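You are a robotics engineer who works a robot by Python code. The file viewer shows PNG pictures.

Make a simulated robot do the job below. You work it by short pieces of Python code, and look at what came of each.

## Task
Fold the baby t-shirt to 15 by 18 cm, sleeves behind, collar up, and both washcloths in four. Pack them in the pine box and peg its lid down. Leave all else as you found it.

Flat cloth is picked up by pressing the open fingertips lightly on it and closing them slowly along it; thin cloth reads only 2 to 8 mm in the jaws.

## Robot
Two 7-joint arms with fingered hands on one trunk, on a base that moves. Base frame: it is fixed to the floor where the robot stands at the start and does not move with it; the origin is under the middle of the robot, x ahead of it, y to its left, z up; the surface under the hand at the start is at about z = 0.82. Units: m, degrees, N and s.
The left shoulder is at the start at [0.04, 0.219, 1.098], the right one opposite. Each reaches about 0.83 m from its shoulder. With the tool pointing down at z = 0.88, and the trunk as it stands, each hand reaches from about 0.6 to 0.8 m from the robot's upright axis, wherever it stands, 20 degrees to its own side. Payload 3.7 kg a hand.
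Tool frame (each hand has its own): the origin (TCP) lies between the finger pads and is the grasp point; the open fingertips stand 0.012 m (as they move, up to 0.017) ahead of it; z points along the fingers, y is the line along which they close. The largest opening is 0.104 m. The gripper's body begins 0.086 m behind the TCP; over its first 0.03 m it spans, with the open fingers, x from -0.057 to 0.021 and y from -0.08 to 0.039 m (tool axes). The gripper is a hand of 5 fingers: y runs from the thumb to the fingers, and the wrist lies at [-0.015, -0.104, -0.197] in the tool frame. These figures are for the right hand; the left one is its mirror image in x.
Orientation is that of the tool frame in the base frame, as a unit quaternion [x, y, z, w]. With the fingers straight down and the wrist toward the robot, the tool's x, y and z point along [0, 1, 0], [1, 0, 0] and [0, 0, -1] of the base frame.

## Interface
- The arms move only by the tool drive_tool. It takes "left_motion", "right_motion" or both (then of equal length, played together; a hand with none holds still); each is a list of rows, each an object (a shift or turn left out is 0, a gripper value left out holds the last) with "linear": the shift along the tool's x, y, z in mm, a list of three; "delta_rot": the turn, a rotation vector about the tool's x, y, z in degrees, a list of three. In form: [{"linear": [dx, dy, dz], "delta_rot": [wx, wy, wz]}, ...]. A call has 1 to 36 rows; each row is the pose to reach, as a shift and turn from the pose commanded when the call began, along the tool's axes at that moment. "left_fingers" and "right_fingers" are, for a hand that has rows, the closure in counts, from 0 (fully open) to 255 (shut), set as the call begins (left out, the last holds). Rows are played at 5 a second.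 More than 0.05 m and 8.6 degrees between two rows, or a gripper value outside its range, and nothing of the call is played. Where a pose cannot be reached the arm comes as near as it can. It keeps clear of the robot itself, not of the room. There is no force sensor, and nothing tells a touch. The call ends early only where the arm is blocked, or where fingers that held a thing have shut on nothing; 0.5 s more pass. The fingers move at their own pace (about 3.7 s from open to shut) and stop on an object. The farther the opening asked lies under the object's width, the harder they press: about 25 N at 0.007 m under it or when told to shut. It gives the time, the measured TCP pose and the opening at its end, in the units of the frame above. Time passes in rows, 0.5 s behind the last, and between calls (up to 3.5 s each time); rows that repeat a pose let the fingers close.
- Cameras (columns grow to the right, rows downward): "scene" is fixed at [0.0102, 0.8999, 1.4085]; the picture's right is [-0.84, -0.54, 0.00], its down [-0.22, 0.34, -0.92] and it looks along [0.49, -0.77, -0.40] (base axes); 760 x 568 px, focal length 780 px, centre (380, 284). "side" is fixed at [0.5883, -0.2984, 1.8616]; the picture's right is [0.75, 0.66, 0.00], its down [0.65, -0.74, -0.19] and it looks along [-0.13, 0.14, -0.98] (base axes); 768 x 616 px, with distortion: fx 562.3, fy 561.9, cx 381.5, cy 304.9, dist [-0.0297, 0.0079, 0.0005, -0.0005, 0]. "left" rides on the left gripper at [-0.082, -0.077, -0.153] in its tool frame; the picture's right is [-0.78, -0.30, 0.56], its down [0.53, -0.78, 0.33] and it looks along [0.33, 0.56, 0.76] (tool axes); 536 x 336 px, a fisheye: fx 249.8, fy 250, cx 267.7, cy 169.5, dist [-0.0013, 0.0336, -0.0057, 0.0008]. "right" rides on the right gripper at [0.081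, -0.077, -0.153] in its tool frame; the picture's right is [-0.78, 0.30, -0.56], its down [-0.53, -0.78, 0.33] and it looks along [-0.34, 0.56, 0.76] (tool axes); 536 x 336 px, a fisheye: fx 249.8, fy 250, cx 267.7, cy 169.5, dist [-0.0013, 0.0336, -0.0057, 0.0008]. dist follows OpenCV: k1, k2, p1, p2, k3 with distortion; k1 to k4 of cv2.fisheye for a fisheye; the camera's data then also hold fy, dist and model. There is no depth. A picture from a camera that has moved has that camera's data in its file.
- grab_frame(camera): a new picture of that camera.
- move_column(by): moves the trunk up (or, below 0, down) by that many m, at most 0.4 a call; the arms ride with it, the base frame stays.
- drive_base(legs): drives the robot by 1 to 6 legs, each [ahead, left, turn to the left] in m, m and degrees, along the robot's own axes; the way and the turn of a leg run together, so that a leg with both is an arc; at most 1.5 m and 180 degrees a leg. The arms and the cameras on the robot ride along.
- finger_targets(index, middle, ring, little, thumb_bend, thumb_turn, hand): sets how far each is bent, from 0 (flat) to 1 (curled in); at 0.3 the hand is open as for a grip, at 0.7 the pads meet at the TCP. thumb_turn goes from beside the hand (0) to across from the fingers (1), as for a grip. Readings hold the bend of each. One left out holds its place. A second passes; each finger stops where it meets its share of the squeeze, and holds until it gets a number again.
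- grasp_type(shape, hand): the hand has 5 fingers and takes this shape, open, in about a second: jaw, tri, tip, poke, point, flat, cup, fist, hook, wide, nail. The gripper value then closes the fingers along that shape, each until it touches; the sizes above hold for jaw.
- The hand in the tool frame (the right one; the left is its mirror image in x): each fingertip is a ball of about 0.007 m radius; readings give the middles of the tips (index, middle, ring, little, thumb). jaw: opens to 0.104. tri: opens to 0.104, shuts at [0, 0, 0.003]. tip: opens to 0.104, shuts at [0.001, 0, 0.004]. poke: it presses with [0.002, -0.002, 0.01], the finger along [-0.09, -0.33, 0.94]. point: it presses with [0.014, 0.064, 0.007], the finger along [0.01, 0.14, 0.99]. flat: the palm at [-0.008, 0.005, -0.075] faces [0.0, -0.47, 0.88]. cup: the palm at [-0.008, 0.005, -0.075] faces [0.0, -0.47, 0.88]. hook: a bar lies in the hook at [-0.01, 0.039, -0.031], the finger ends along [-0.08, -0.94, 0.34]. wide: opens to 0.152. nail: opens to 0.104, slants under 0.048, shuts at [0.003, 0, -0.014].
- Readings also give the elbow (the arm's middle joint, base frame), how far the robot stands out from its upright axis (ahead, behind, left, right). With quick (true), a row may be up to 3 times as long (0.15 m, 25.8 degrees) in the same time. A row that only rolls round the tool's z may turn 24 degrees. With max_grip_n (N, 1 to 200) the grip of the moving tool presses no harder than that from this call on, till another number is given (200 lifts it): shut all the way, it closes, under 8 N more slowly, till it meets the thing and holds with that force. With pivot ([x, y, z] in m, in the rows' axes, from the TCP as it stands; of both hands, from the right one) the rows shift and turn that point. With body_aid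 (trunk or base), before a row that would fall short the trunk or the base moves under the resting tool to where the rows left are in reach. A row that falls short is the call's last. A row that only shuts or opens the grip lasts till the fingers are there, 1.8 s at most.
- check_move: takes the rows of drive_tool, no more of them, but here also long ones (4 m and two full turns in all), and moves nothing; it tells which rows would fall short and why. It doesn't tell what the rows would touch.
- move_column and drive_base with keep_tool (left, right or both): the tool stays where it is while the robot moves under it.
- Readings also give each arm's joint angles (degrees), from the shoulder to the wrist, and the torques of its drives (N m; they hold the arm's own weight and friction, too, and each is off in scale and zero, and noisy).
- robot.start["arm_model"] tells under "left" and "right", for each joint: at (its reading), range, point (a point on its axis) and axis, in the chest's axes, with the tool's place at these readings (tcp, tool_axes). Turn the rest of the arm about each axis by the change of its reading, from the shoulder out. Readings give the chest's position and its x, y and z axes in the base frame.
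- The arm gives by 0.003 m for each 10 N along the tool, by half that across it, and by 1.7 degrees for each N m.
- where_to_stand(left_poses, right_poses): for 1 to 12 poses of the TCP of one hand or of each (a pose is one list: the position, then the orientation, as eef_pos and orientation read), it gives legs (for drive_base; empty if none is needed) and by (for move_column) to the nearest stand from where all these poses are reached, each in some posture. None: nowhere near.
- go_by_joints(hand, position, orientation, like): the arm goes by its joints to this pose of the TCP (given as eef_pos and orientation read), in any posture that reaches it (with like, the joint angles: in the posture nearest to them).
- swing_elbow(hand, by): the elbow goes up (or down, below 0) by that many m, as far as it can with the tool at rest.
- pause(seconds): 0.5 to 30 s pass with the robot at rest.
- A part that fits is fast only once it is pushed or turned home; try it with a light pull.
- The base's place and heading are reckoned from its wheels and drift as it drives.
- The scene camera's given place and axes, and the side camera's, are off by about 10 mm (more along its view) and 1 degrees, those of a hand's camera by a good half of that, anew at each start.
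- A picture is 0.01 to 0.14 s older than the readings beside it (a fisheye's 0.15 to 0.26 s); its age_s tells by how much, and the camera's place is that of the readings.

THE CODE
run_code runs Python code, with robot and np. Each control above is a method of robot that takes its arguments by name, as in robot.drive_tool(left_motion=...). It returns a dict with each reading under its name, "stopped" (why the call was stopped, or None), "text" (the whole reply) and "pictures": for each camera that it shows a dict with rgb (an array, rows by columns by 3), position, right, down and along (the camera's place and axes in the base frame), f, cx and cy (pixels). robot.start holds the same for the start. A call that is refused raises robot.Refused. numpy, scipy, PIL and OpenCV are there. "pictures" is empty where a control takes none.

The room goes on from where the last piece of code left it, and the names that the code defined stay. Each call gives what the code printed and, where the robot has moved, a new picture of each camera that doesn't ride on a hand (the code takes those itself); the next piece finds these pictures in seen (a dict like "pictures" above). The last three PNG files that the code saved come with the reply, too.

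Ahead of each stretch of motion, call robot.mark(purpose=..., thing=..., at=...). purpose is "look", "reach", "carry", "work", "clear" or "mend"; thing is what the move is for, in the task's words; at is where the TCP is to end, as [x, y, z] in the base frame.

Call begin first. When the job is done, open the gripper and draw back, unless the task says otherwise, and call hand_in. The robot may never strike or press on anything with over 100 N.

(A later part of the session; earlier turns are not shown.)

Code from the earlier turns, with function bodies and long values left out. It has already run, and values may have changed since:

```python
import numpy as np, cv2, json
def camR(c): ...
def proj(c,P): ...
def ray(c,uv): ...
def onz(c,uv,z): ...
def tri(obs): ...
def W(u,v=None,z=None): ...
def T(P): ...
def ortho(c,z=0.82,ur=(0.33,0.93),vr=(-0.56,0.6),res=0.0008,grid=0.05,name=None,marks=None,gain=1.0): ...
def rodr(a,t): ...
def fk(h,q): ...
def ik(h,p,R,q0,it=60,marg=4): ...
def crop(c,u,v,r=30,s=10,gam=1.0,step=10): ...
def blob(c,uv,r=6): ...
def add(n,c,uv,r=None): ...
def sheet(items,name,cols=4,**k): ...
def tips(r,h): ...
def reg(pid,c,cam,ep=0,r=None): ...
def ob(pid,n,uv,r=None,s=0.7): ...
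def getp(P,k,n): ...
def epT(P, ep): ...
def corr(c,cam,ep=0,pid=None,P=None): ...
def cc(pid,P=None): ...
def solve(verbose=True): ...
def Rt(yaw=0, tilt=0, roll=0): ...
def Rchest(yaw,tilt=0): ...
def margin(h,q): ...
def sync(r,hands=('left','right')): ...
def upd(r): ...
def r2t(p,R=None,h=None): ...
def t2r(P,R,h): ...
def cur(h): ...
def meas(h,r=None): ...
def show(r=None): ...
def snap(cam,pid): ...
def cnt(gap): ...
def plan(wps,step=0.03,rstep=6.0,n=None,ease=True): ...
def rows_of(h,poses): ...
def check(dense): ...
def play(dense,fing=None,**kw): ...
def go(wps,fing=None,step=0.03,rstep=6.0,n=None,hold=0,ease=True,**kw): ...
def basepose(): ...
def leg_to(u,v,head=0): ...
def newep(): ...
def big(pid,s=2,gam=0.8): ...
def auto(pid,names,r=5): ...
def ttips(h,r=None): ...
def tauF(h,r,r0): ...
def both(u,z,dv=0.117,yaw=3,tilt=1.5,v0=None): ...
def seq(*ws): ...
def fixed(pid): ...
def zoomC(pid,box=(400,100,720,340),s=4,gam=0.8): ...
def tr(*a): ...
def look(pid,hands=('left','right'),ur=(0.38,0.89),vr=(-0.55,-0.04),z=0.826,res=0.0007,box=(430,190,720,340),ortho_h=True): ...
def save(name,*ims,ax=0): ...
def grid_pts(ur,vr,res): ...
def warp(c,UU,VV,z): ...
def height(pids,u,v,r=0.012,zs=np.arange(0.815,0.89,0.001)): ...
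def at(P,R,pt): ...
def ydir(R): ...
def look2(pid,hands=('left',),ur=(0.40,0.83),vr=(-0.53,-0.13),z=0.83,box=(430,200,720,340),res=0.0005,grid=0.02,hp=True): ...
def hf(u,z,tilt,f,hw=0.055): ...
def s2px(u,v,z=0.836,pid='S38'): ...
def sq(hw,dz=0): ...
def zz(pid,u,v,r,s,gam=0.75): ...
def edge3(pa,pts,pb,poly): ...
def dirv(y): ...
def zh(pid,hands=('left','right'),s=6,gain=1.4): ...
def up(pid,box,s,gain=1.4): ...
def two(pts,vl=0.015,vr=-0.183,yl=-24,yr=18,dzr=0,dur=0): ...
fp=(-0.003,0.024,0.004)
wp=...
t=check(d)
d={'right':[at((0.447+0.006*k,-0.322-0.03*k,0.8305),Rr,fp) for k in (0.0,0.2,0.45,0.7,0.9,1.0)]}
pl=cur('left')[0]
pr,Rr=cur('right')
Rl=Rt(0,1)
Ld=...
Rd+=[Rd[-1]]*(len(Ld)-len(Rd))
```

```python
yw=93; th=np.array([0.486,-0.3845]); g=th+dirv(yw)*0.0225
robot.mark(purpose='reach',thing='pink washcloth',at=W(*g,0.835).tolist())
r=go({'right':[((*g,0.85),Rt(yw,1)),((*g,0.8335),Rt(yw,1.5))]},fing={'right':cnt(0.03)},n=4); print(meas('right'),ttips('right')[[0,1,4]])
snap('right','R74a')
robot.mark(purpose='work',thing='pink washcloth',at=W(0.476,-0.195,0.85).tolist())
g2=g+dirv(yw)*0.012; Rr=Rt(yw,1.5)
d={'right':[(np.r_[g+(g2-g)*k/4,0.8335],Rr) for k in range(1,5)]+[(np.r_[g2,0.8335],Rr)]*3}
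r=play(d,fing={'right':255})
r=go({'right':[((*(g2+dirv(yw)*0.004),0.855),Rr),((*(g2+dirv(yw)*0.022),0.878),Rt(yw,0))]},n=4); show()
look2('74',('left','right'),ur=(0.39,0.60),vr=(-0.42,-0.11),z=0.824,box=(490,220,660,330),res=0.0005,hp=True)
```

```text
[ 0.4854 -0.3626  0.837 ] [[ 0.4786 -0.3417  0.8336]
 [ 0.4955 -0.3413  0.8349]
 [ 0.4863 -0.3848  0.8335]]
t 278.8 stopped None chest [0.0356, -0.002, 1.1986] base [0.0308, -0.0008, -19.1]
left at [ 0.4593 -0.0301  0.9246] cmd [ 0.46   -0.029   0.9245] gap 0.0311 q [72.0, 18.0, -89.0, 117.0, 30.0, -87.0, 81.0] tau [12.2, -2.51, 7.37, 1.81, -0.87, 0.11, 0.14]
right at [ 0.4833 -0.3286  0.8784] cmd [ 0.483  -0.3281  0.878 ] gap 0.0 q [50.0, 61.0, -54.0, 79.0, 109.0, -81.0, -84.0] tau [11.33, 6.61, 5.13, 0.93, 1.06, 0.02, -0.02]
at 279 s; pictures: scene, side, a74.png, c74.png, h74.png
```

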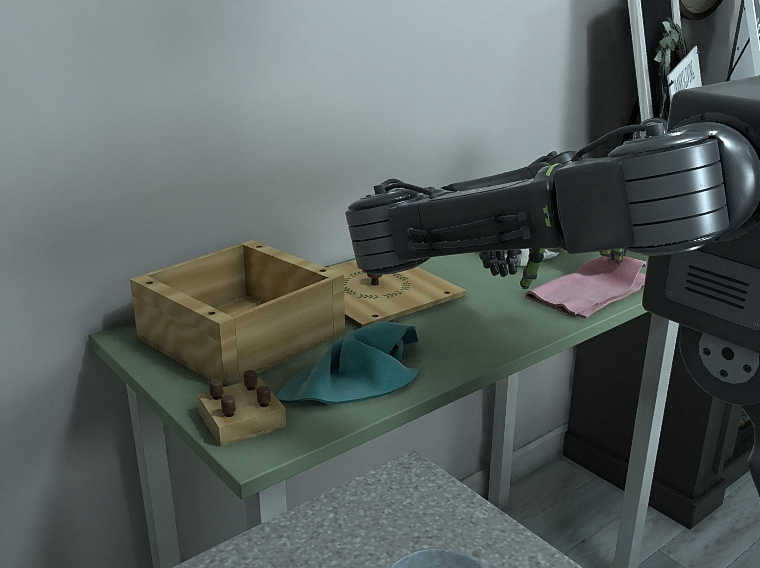

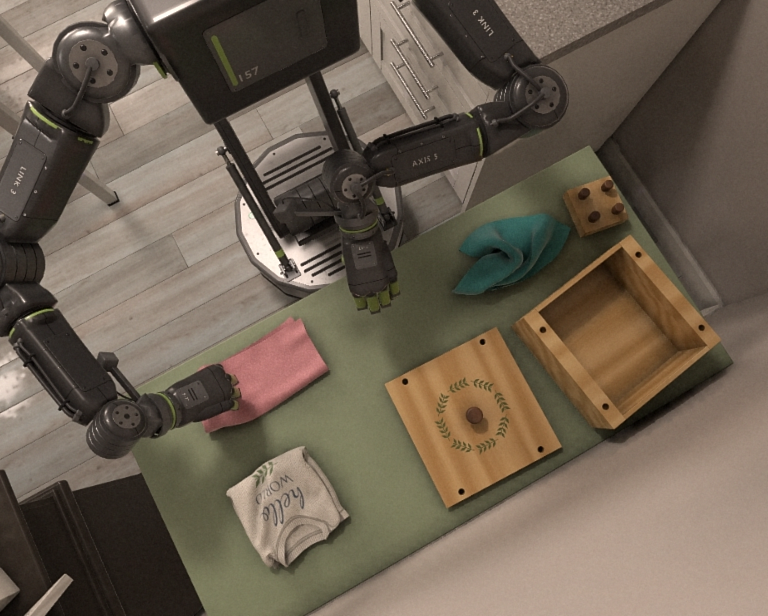

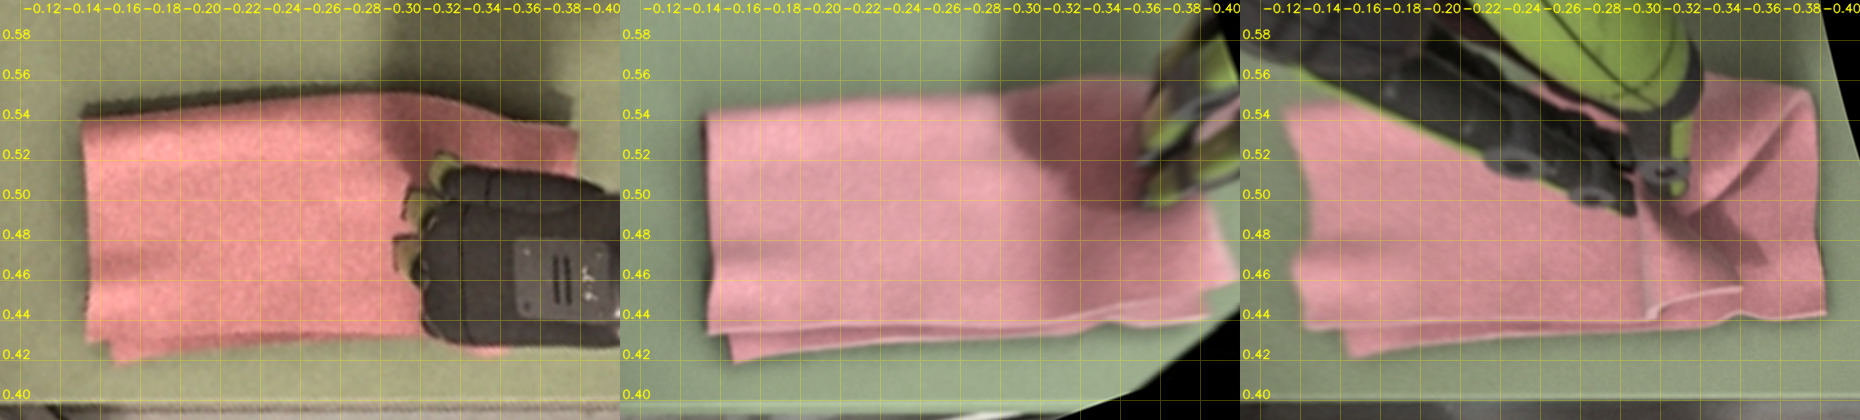

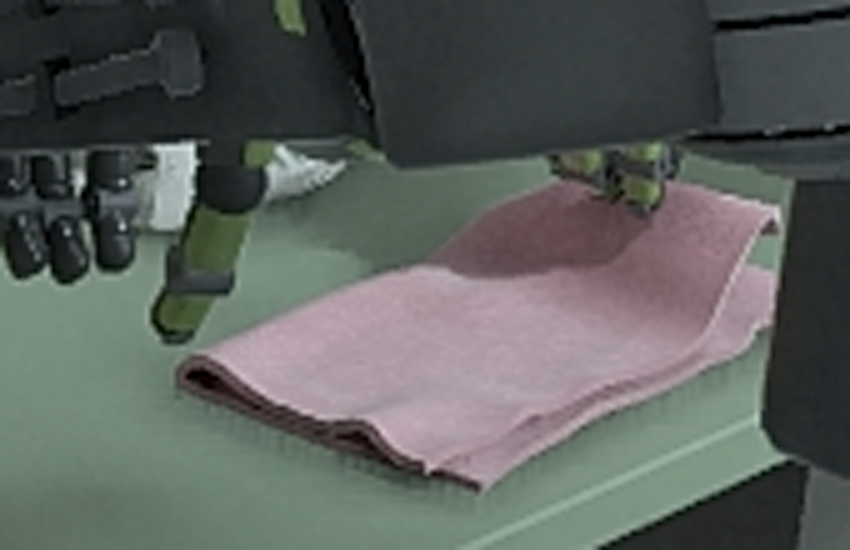

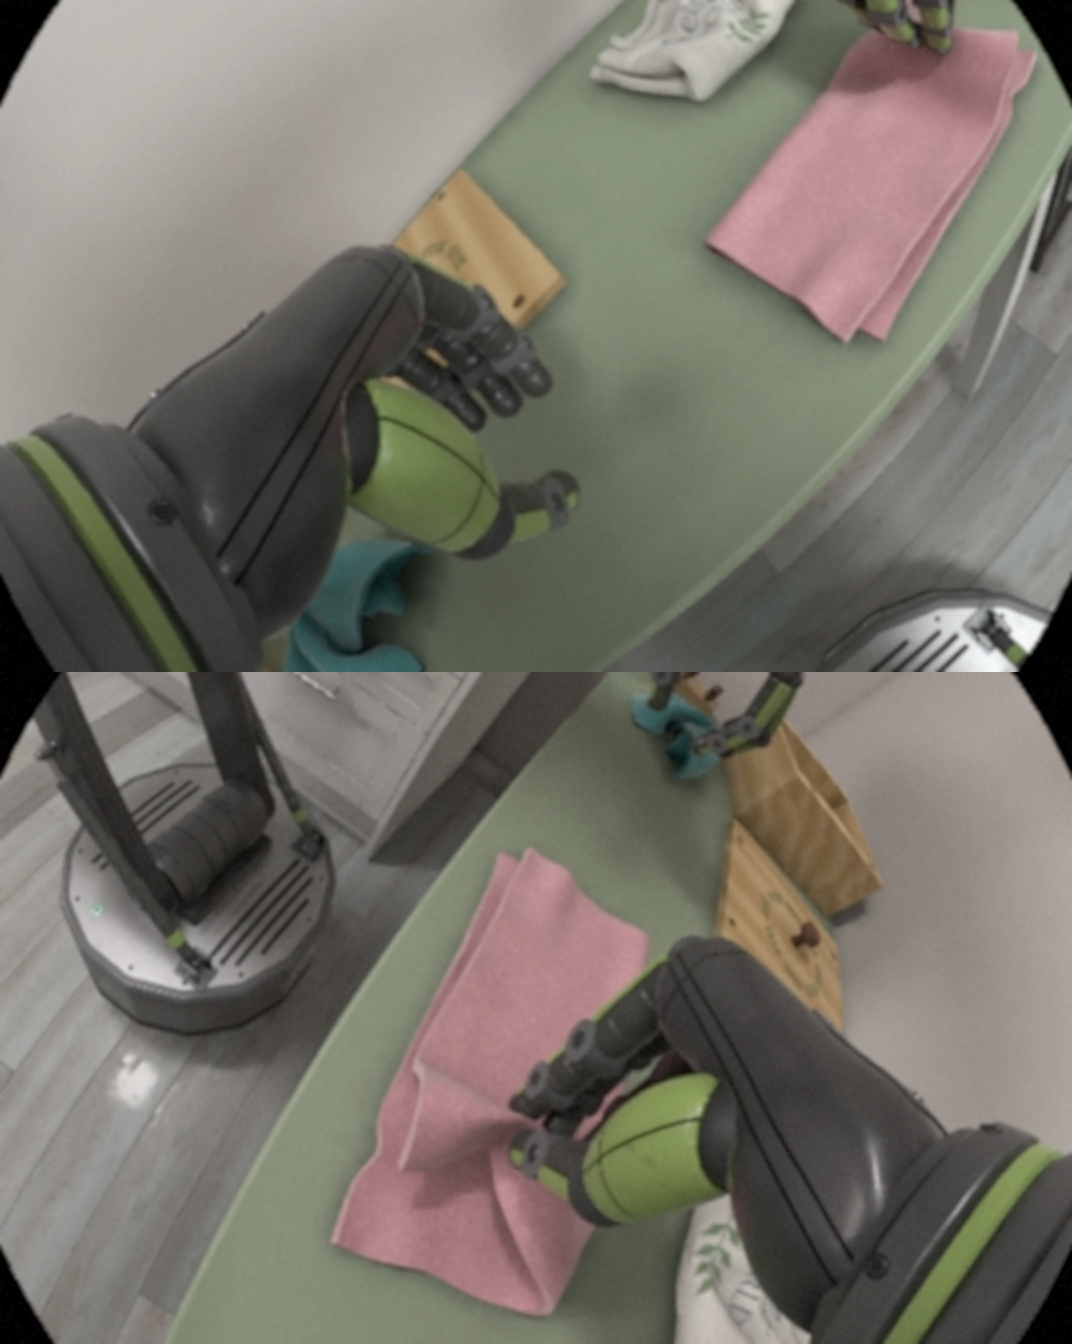

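```python
robot.mark(purpose='mend',thing='pink washcloth',at=W(*g2,0.835).tolist())
r=go({'right':[((*(g2+dirv(yw)*0.003),0.855),Rr),((*g2,0.835),Rr)]},n=4)
g3=g2-dirv(yw)*0.018
d={'right':[(np.r_[g2,0.835],Rr)]*5+[(np.r_[g2+(g3-g2)*k/8,0.835+0.002*k/8],Rt(yw,1.5-6*k/8)) for k in range(1,9)]}
r=play(d,fing={'right':cnt(0.042)}); show(); print(ttips('right'))
look2('75',('right',),ur=(0.41,0.58),vr=(-0.43,-0.26),z=0.824,box=None,res=0.0003,hp=True,grid=0.01)
```

```text
t 284.3 stopped None chest [0.0349, -0.0014, 1.1985] base [0.0308, -0.0009, -19.1]
left at [ 0.4591 -0.03    0.9248] cmd [ 0.46   -0.029   0.9245] gap 0.0311 q [72.0, 18.0, -89.0, 117.0, 31.0, -87.0, 81.0] tau [12.08, -2.07, 7.33, 1.67, -0.88, 0.11, 0.16]
right at [ 0.4859 -0.3674  0.8383] cmd [ 0.4851 -0.368   0.837 ] gap 0.0235 q [48.0, 59.0, -55.0, 72.0, 105.0, -81.0, -91.0] tau [10.55, 6.63, 3.08, -0.38, 0.02, -0.03, -0.19]
[[ 0.4801 -0.3479  0.8327]
 [ 0.496  -0.3458  0.8326]
 [ 0.5131 -0.3503  0.8377]
 [ 0.5279 -0.3462  0.8486]
 [ 0.4866 -0.3832  0.8364]]
at 284 s; pictures: scene, side, a75.png, h75.png
```

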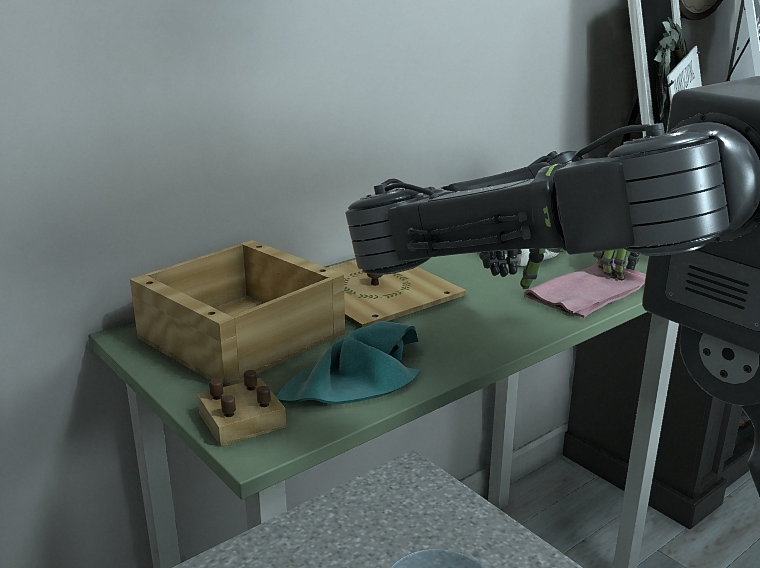

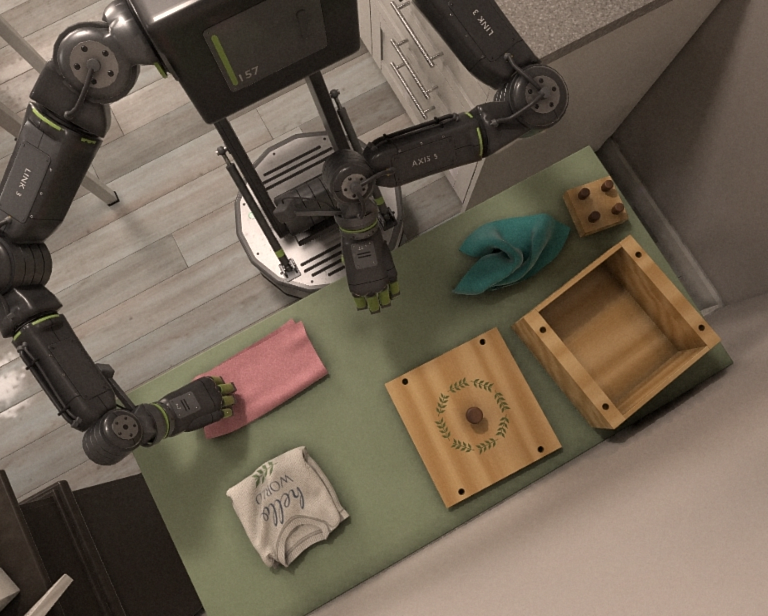

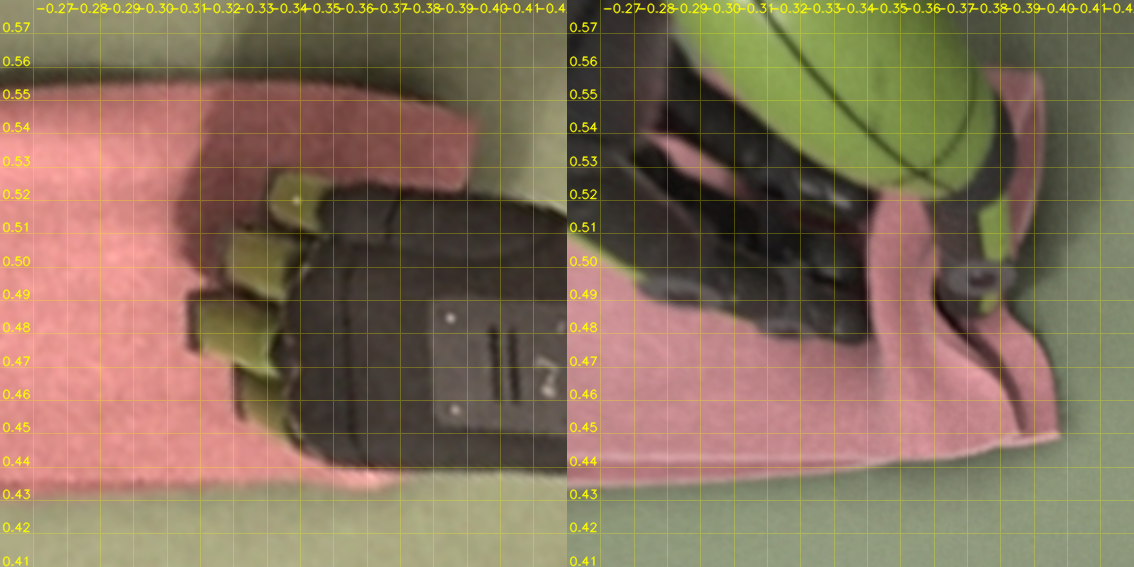

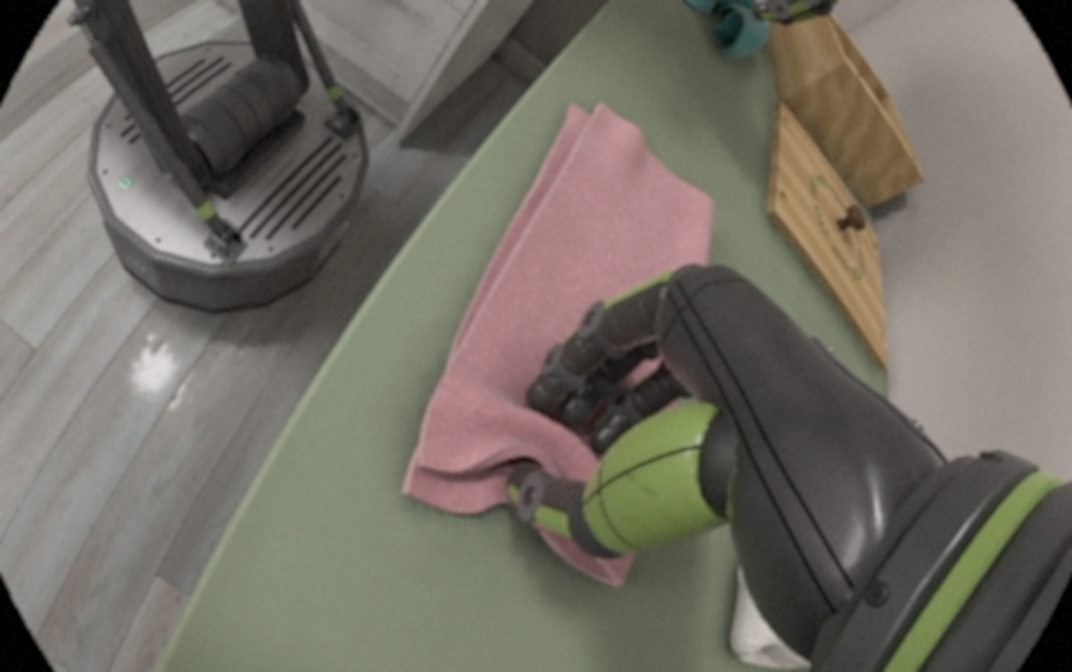

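```python
p=cur('right')[0]
d={'right':[(p+[0,0,0.004],Rt(yw,-3)),(p+[0,-0.002,0.011],Rt(yw,-1)),(p+[0,-0.004,0.018],Rt(yw,0)),(p+[0,-0.004,0.02],Rt(yw,0))]}
r=play(d); show(); print(ttips('right'))
look2('76',('right',),ur=(0.41,0.58),vr=(-0.43,-0.26),z=0.824,box=None,res=0.0003,hp=True,grid=0.01)
```

```text
t 285.5 stopped None chest [0.0353, -0.0022, 1.1985] base [0.0307, -0.0009, -19.1]
left at [ 0.4593 -0.0302  0.9247] cmd [ 0.46   -0.029   0.9245] gap 0.0311 q [72.0, 18.0, -89.0, 117.0, 30.0, -87.0, 81.0] tau [12.12, -2.34, 7.14, 1.76, -0.85, 0.1, 0.16]
right at [ 0.4856 -0.3725  0.8567] cmd [ 0.4851 -0.372   0.857 ] gap 0.0412 q [49.0, 60.0, -53.0, 70.0, 109.0, -84.0, -93.0] tau [11.79, 7.35, 4.28, 1.08, 1.03, -0.18, -0.06]
[[ 0.4782 -0.3455  0.8519]
 [ 0.4957 -0.3439  0.8522]
 [ 0.5123 -0.3429  0.8571]
 [ 0.527  -0.3397  0.8683]
 [ 0.487  -0.4008  0.8537]]
at 285 s; pictures: scene, side, a76.png, h76.png
```

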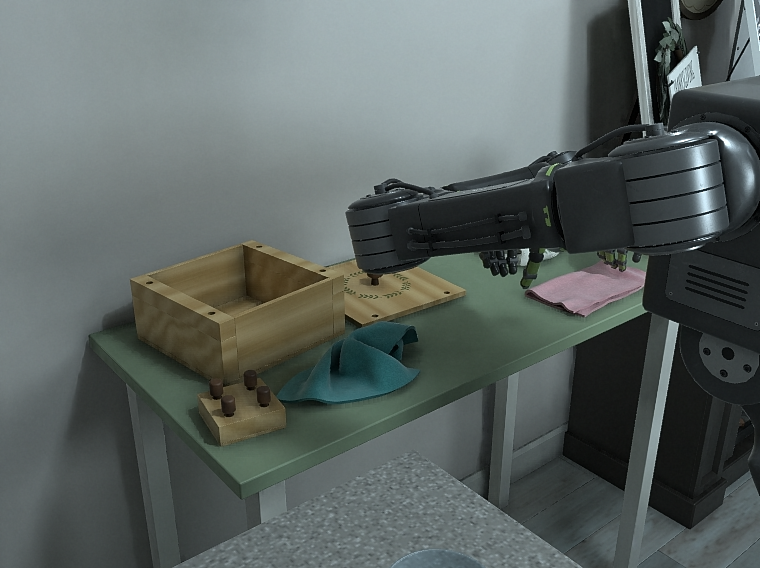

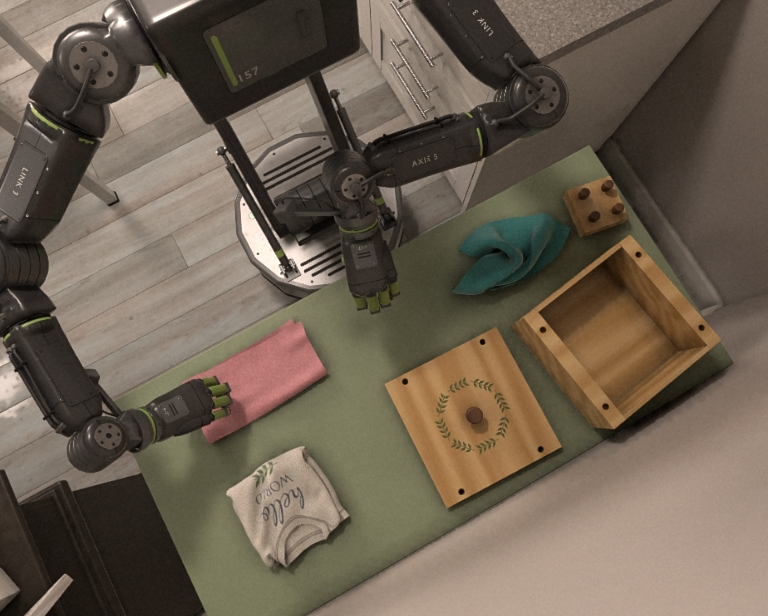

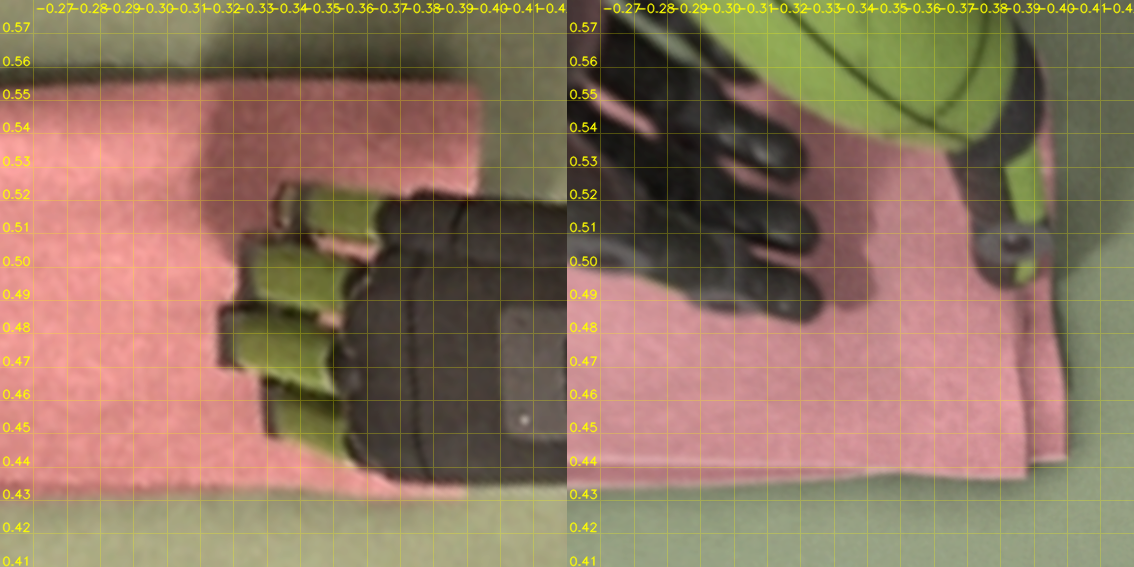

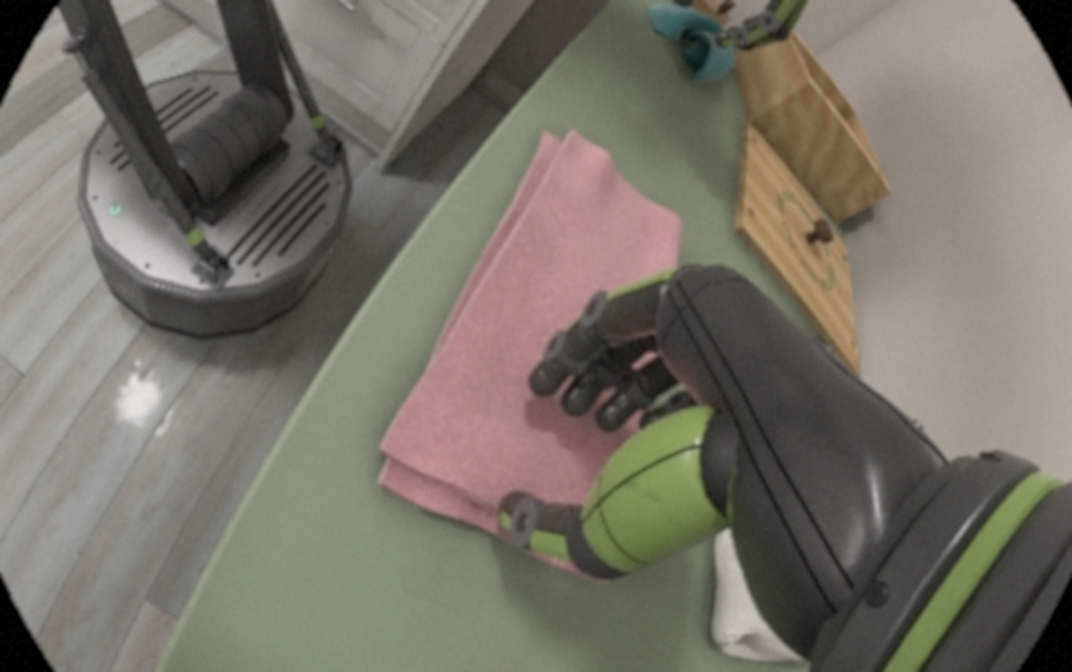

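```python
Rr=Rt(yw,4); g=np.array([0.485,-0.3735])
r=go({'right':[((*g,0.8325),Rr)]},n=3); print(meas('right'),ttips('right')[[0,1,4]]); snap('right','R77a')
robot.mark(purpose='work',thing='pink washcloth',at=W(0.476,-0.195,0.85).tolist())
g2=g+dirv(yw)*0.016
d={'right':[(np.r_[g+(g2-g)*k/6,0.8325],Rr) for k in range(1,7)]+[(np.r_[g2,0.8325],Rr)]*3}
r=play(d,fing={'right':255}); snap('right','R77b')
r=go({'right':[((*(g2+dirv(yw)*0.004),0.855),Rr),((*(g2+dirv(yw)*0.022),0.878),Rt(yw,0))]},n=4); show()
look2('77',('left','right'),ur=(0.39,0.60),vr=(-0.42,-0.11),z=0.824,box=(490,220,660,330),res=0.0005,hp=False)
save('z77.png',up('R77a',(170,150,330,310),4),up('R77b',(170,150,330,310),4),up('R77',(170,150,330,310),4),ax=1)
```

```text
[ 0.4849 -0.3739  0.8364] [[ 0.4776 -0.3466  0.8337]
 [ 0.4951 -0.3455  0.8354]
 [ 0.4871 -0.4015  0.831 ]]
t 289.8 stopped None chest [0.0353, -0.0018, 1.1979] base [0.0307, -0.0009, -19.1]
left at [ 0.4593 -0.03    0.9247] cmd [ 0.46   -0.029   0.9245] gap 0.0311 q [72.0, 18.0, -89.0, 117.0, 31.0, -88.0, 81.0] tau [12.12, -2.6, 7.22, 1.63, -0.92, 0.09, 0.14]
right at [ 0.4838 -0.3363  0.8779] cmd [ 0.483  -0.3356  0.878 ] gap 0.0 q [50.0, 61.0, -54.0, 78.0, 109.0, -82.0, -85.0] tau [11.61, 6.09, 5.01, 0.4, 1.13, -0.13, -0.09]
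at 290 s; pictures: scene, side, a77.png, c77.png, z77.png
```

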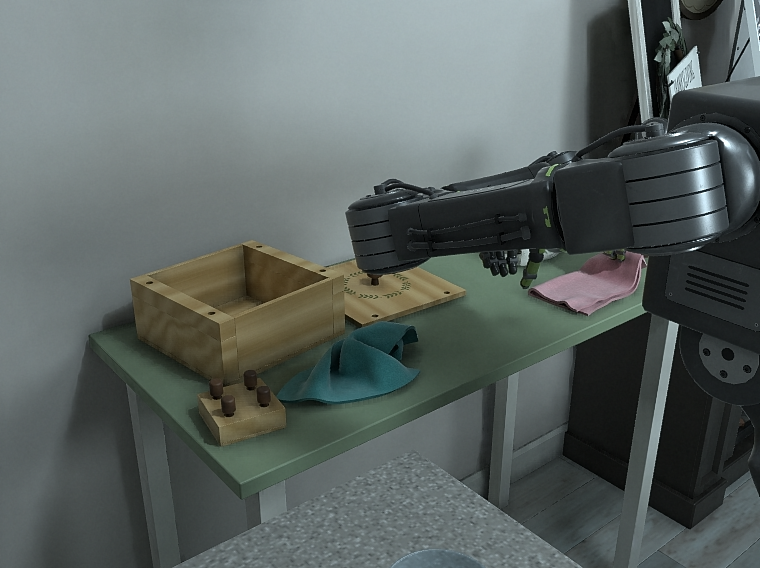

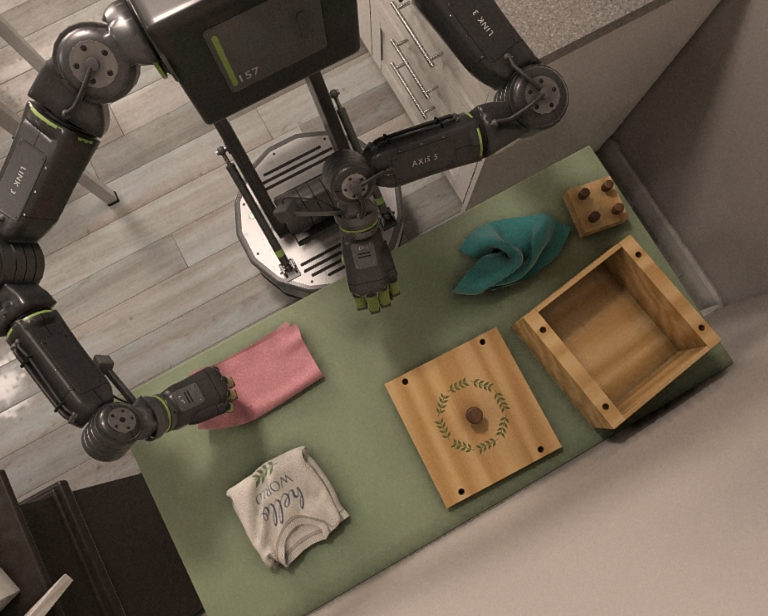

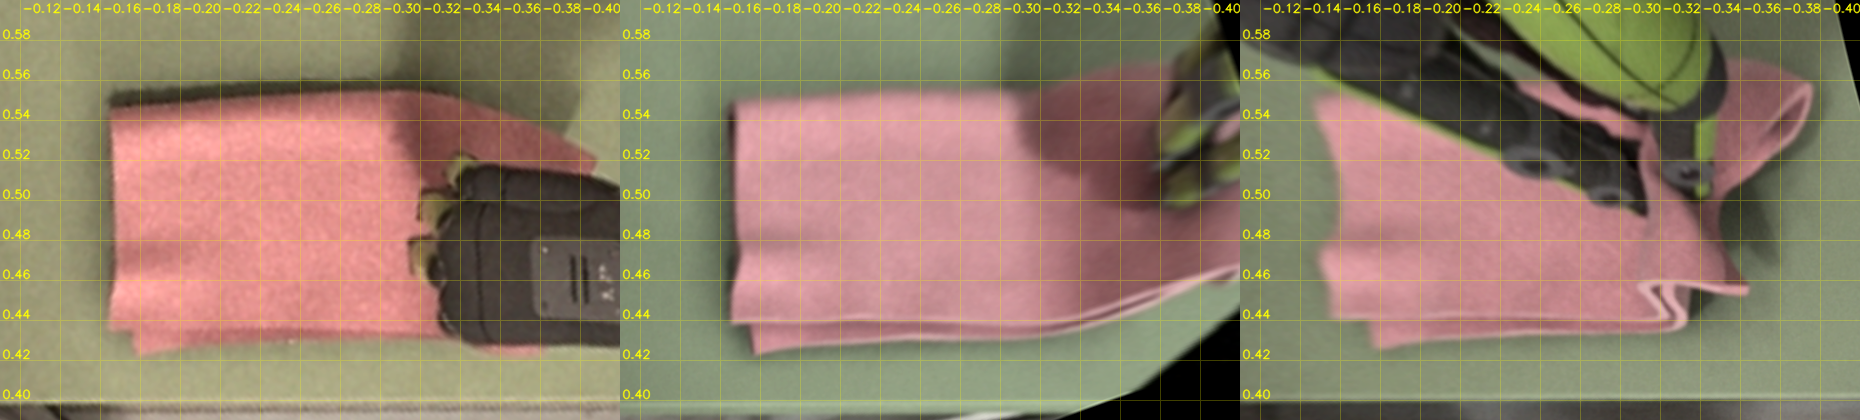

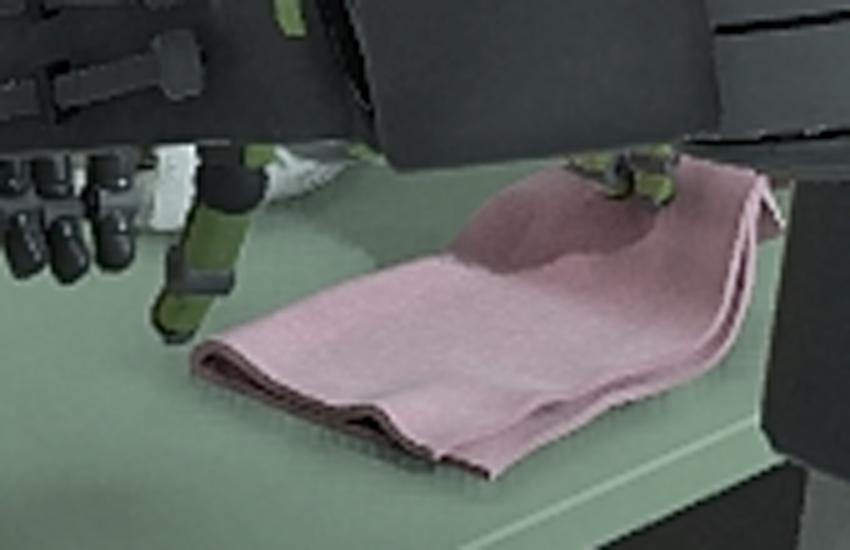

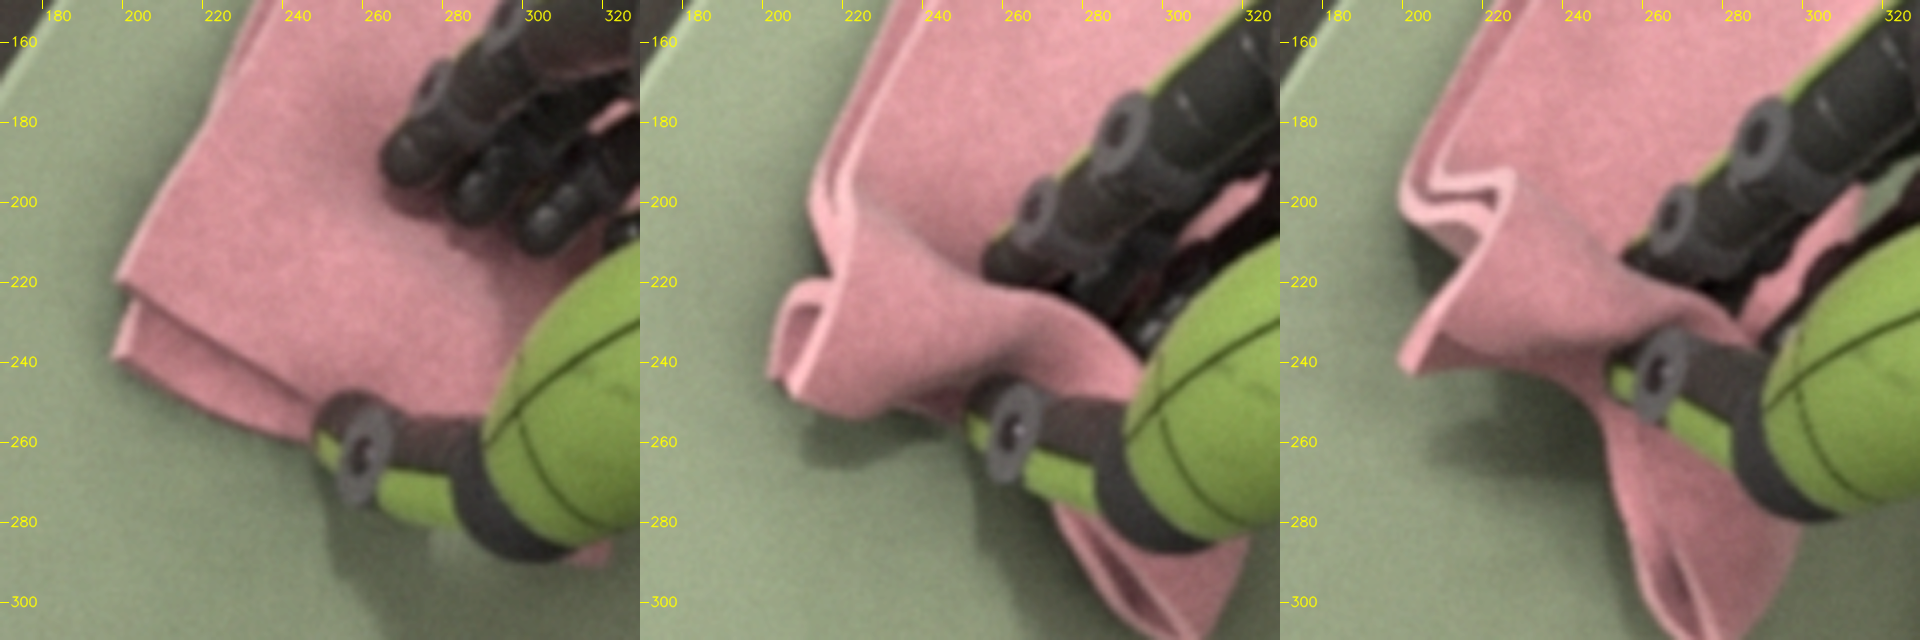

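```python
def vv(v): return 0.483+(v+0.3356)*np.cos(np.radians(yw))/np.sin(np.radians(yw))
wp={'right':[((vv(v),v,z),Rt(yw,t)) for v,z,t in [(-0.305,0.898,-8),(-0.262,0.895,-16),(-0.228,0.877,-23),(-0.212,0.862,-28)]],
    'left':[((0.46,0.01,0.935),Rt(-20,5)),((0.46,0.07,0.95),Rt(-24,5)),((0.46,0.12,0.96),Rt(-28,5)),((0.46,0.14,0.96),Rt(-29,5))]}
d=plan(wp,0.016,5); t=check(d); print(len(d['right']),t[:100])
if t.startswith('every'):
    r=play(d); show()
    look2('78',('left','right'),ur=(0.39,0.60),vr=(-0.34,-0.11),z=0.826,box=(490,220,660,330),res=0.0004,hp=True)
```

```text
14 every row is in reach
left fingertips at the last pose, as now bent (base frame): [[0.486, -0.037, 0
t 293.8 stopped None chest [0.0358, -0.0, 1.1984] base [0.0308, -0.0009, -19.1]
left at [0.46   0.1393 0.9607] cmd [0.46 0.14 0.96] gap 0.0311 q [75.0, 57.0, -84.0, 131.0, 47.0, -62.0, 53.0] tau [9.81, -0.34, 7.03, 1.03, -0.64, 0.46, 0.15]
right at [ 0.4771 -0.2128  0.8614] cmd [ 0.4765 -0.212   0.862 ] gap 0.0 q [59.0, 45.0, -69.0, 98.0, 75.0, -84.0, -44.0] tau [13.26, 2.52, 4.81, 1.13, 0.39, 0.08, -0.06]
at 294 s; pictures: scene, side, a78.png, c78.png, h78.png
```

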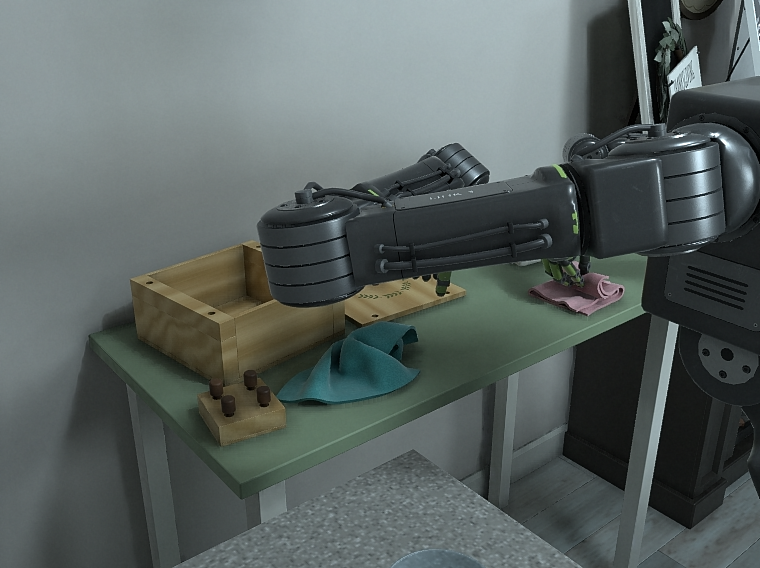

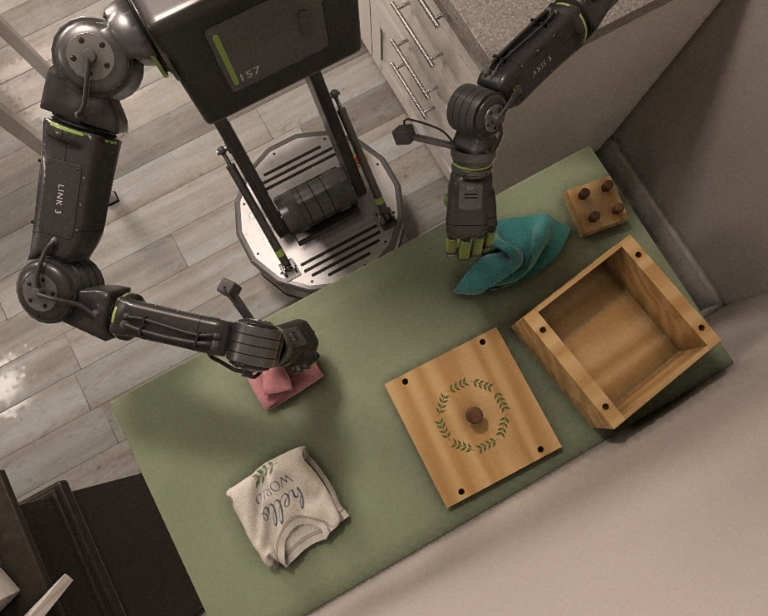

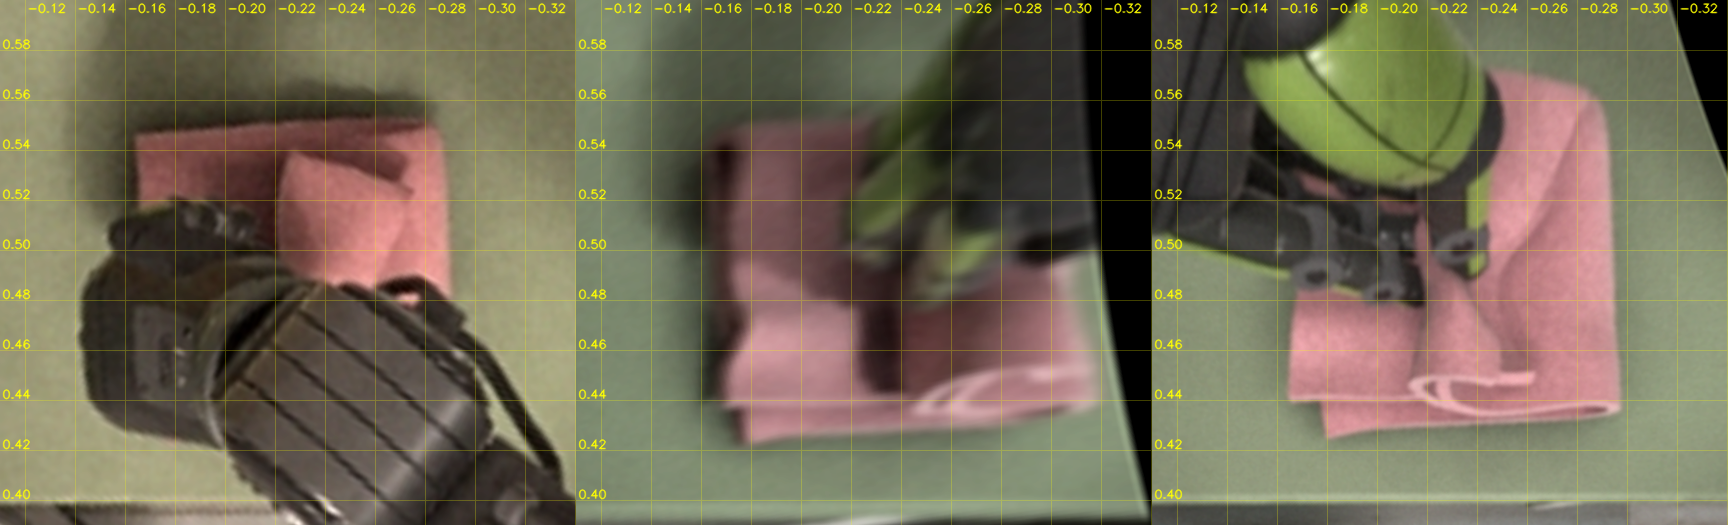

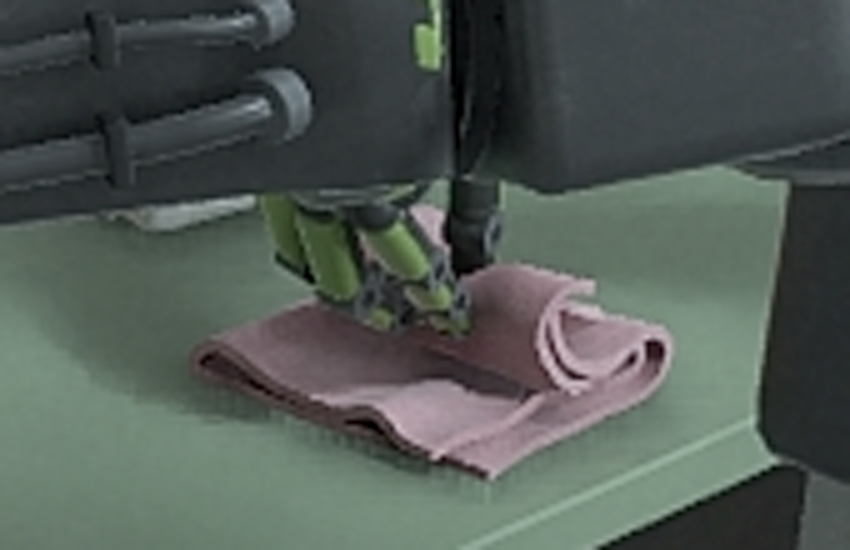

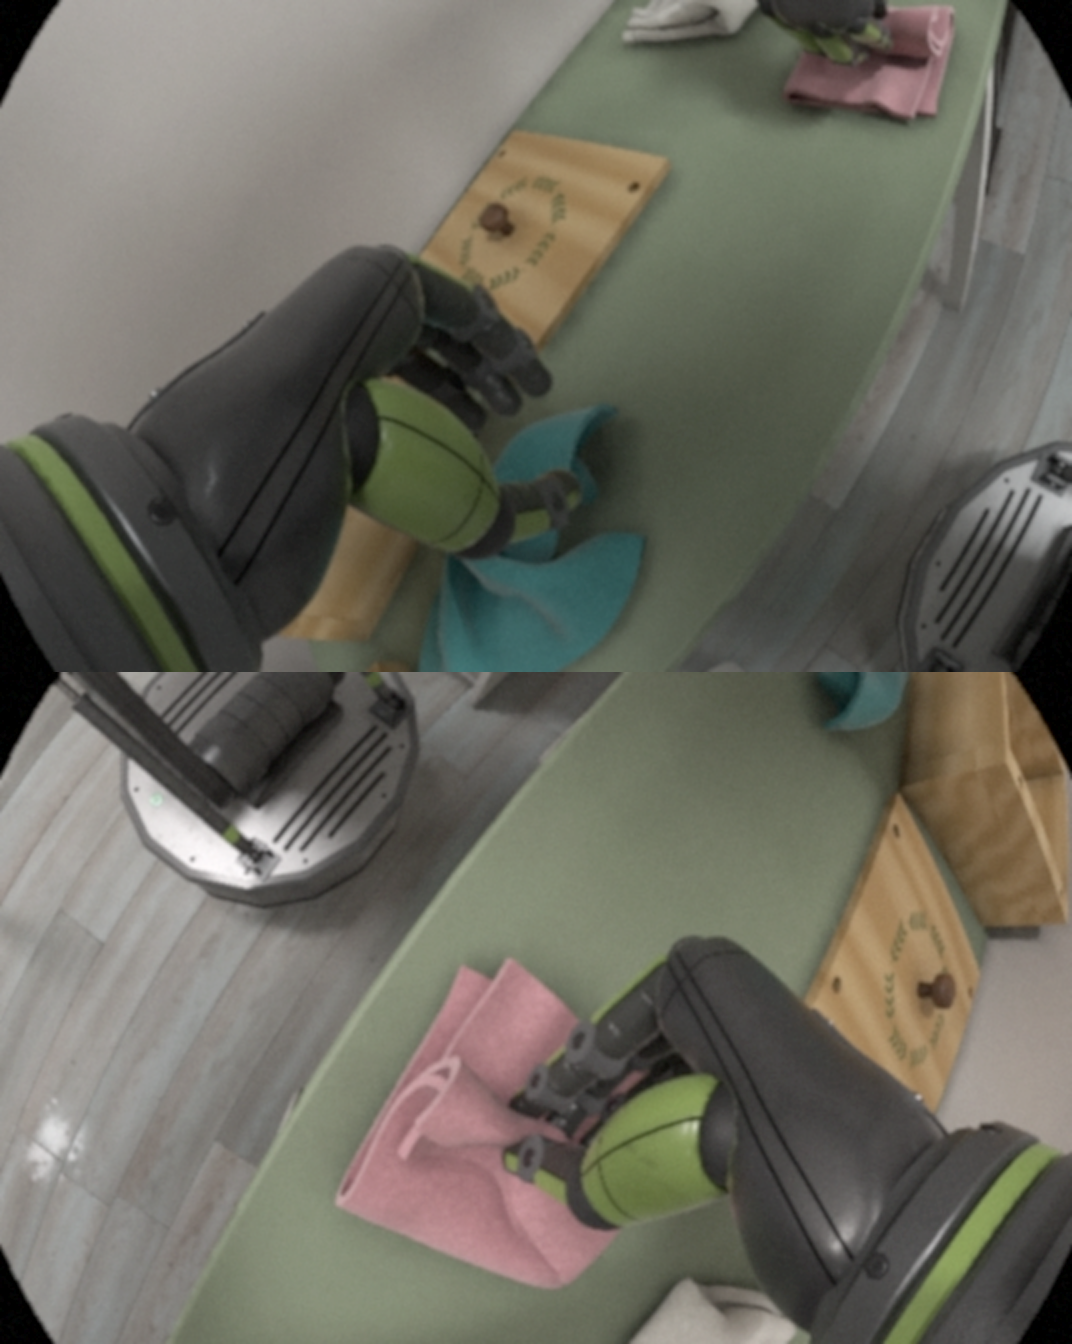

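```python
thr=(0,-0.0225,0.003)
P0=(np.array([vv(-0.208),-0.208,0.857]),Rt(yw,-27))
d={'right':[(np.array([vv(-0.21),-0.21,0.859]),Rt(yw,-28))]+[P0]*8}
d['right']+=[at((vv(v)+0.004,v,z),Rt(yw,t),thr) for v,z,t in [(-0.227,0.861,-21),(-0.220,0.857,-14),(-0.209,0.854,-7),(-0.196,0.852,0),(-0.182,0.851,5),(-0.168,0.852,8),(-0.152,0.86,9)]]
d['right']+=[(np.array([0.472,-0.10,0.885]),Rt(86,8)),(np.array([0.468,-0.075,0.90]),Rt(79,7))]
t=check(d); print(len(d['right']),t[:100])
r=play(d,fing={'right':cnt(0.03)}); show()
look2('79',('left','right'),ur=(0.39,0.60),vr=(-0.34,-0.11),z=0.83,box=(490,220,660,330),res=0.0004,hp=False)
```

```text
18 every row is in reach
right fingertips at the last pose, as now bent (base frame): [[0.41, -0.217, 0
t 297.9 stopped None chest [0.0357, 0.0004, 1.198] base [0.0308, -0.0008, -19.1]
left at [0.4595 0.1393 0.9607] cmd [0.46 0.14 0.96] gap 0.0311 q [75.0, 57.0, -84.0, 132.0, 47.0, -62.0, 53.0] tau [9.54, 0.02, 7.04, 0.69, -0.63, 0.53, 0.16]
right at [ 0.4681 -0.0754  0.9   ] cmd [ 0.468 -0.075  0.9  ] gap 0.0313 q [50.0, 45.0, -60.0, 106.0, 86.0, -58.0, -32.0] tau [12.84, 2.87, 5.13, 1.55, 0.8, 0.55, -0.07]
at 298 s; pictures: scene, side, a79.png, c79.png
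```

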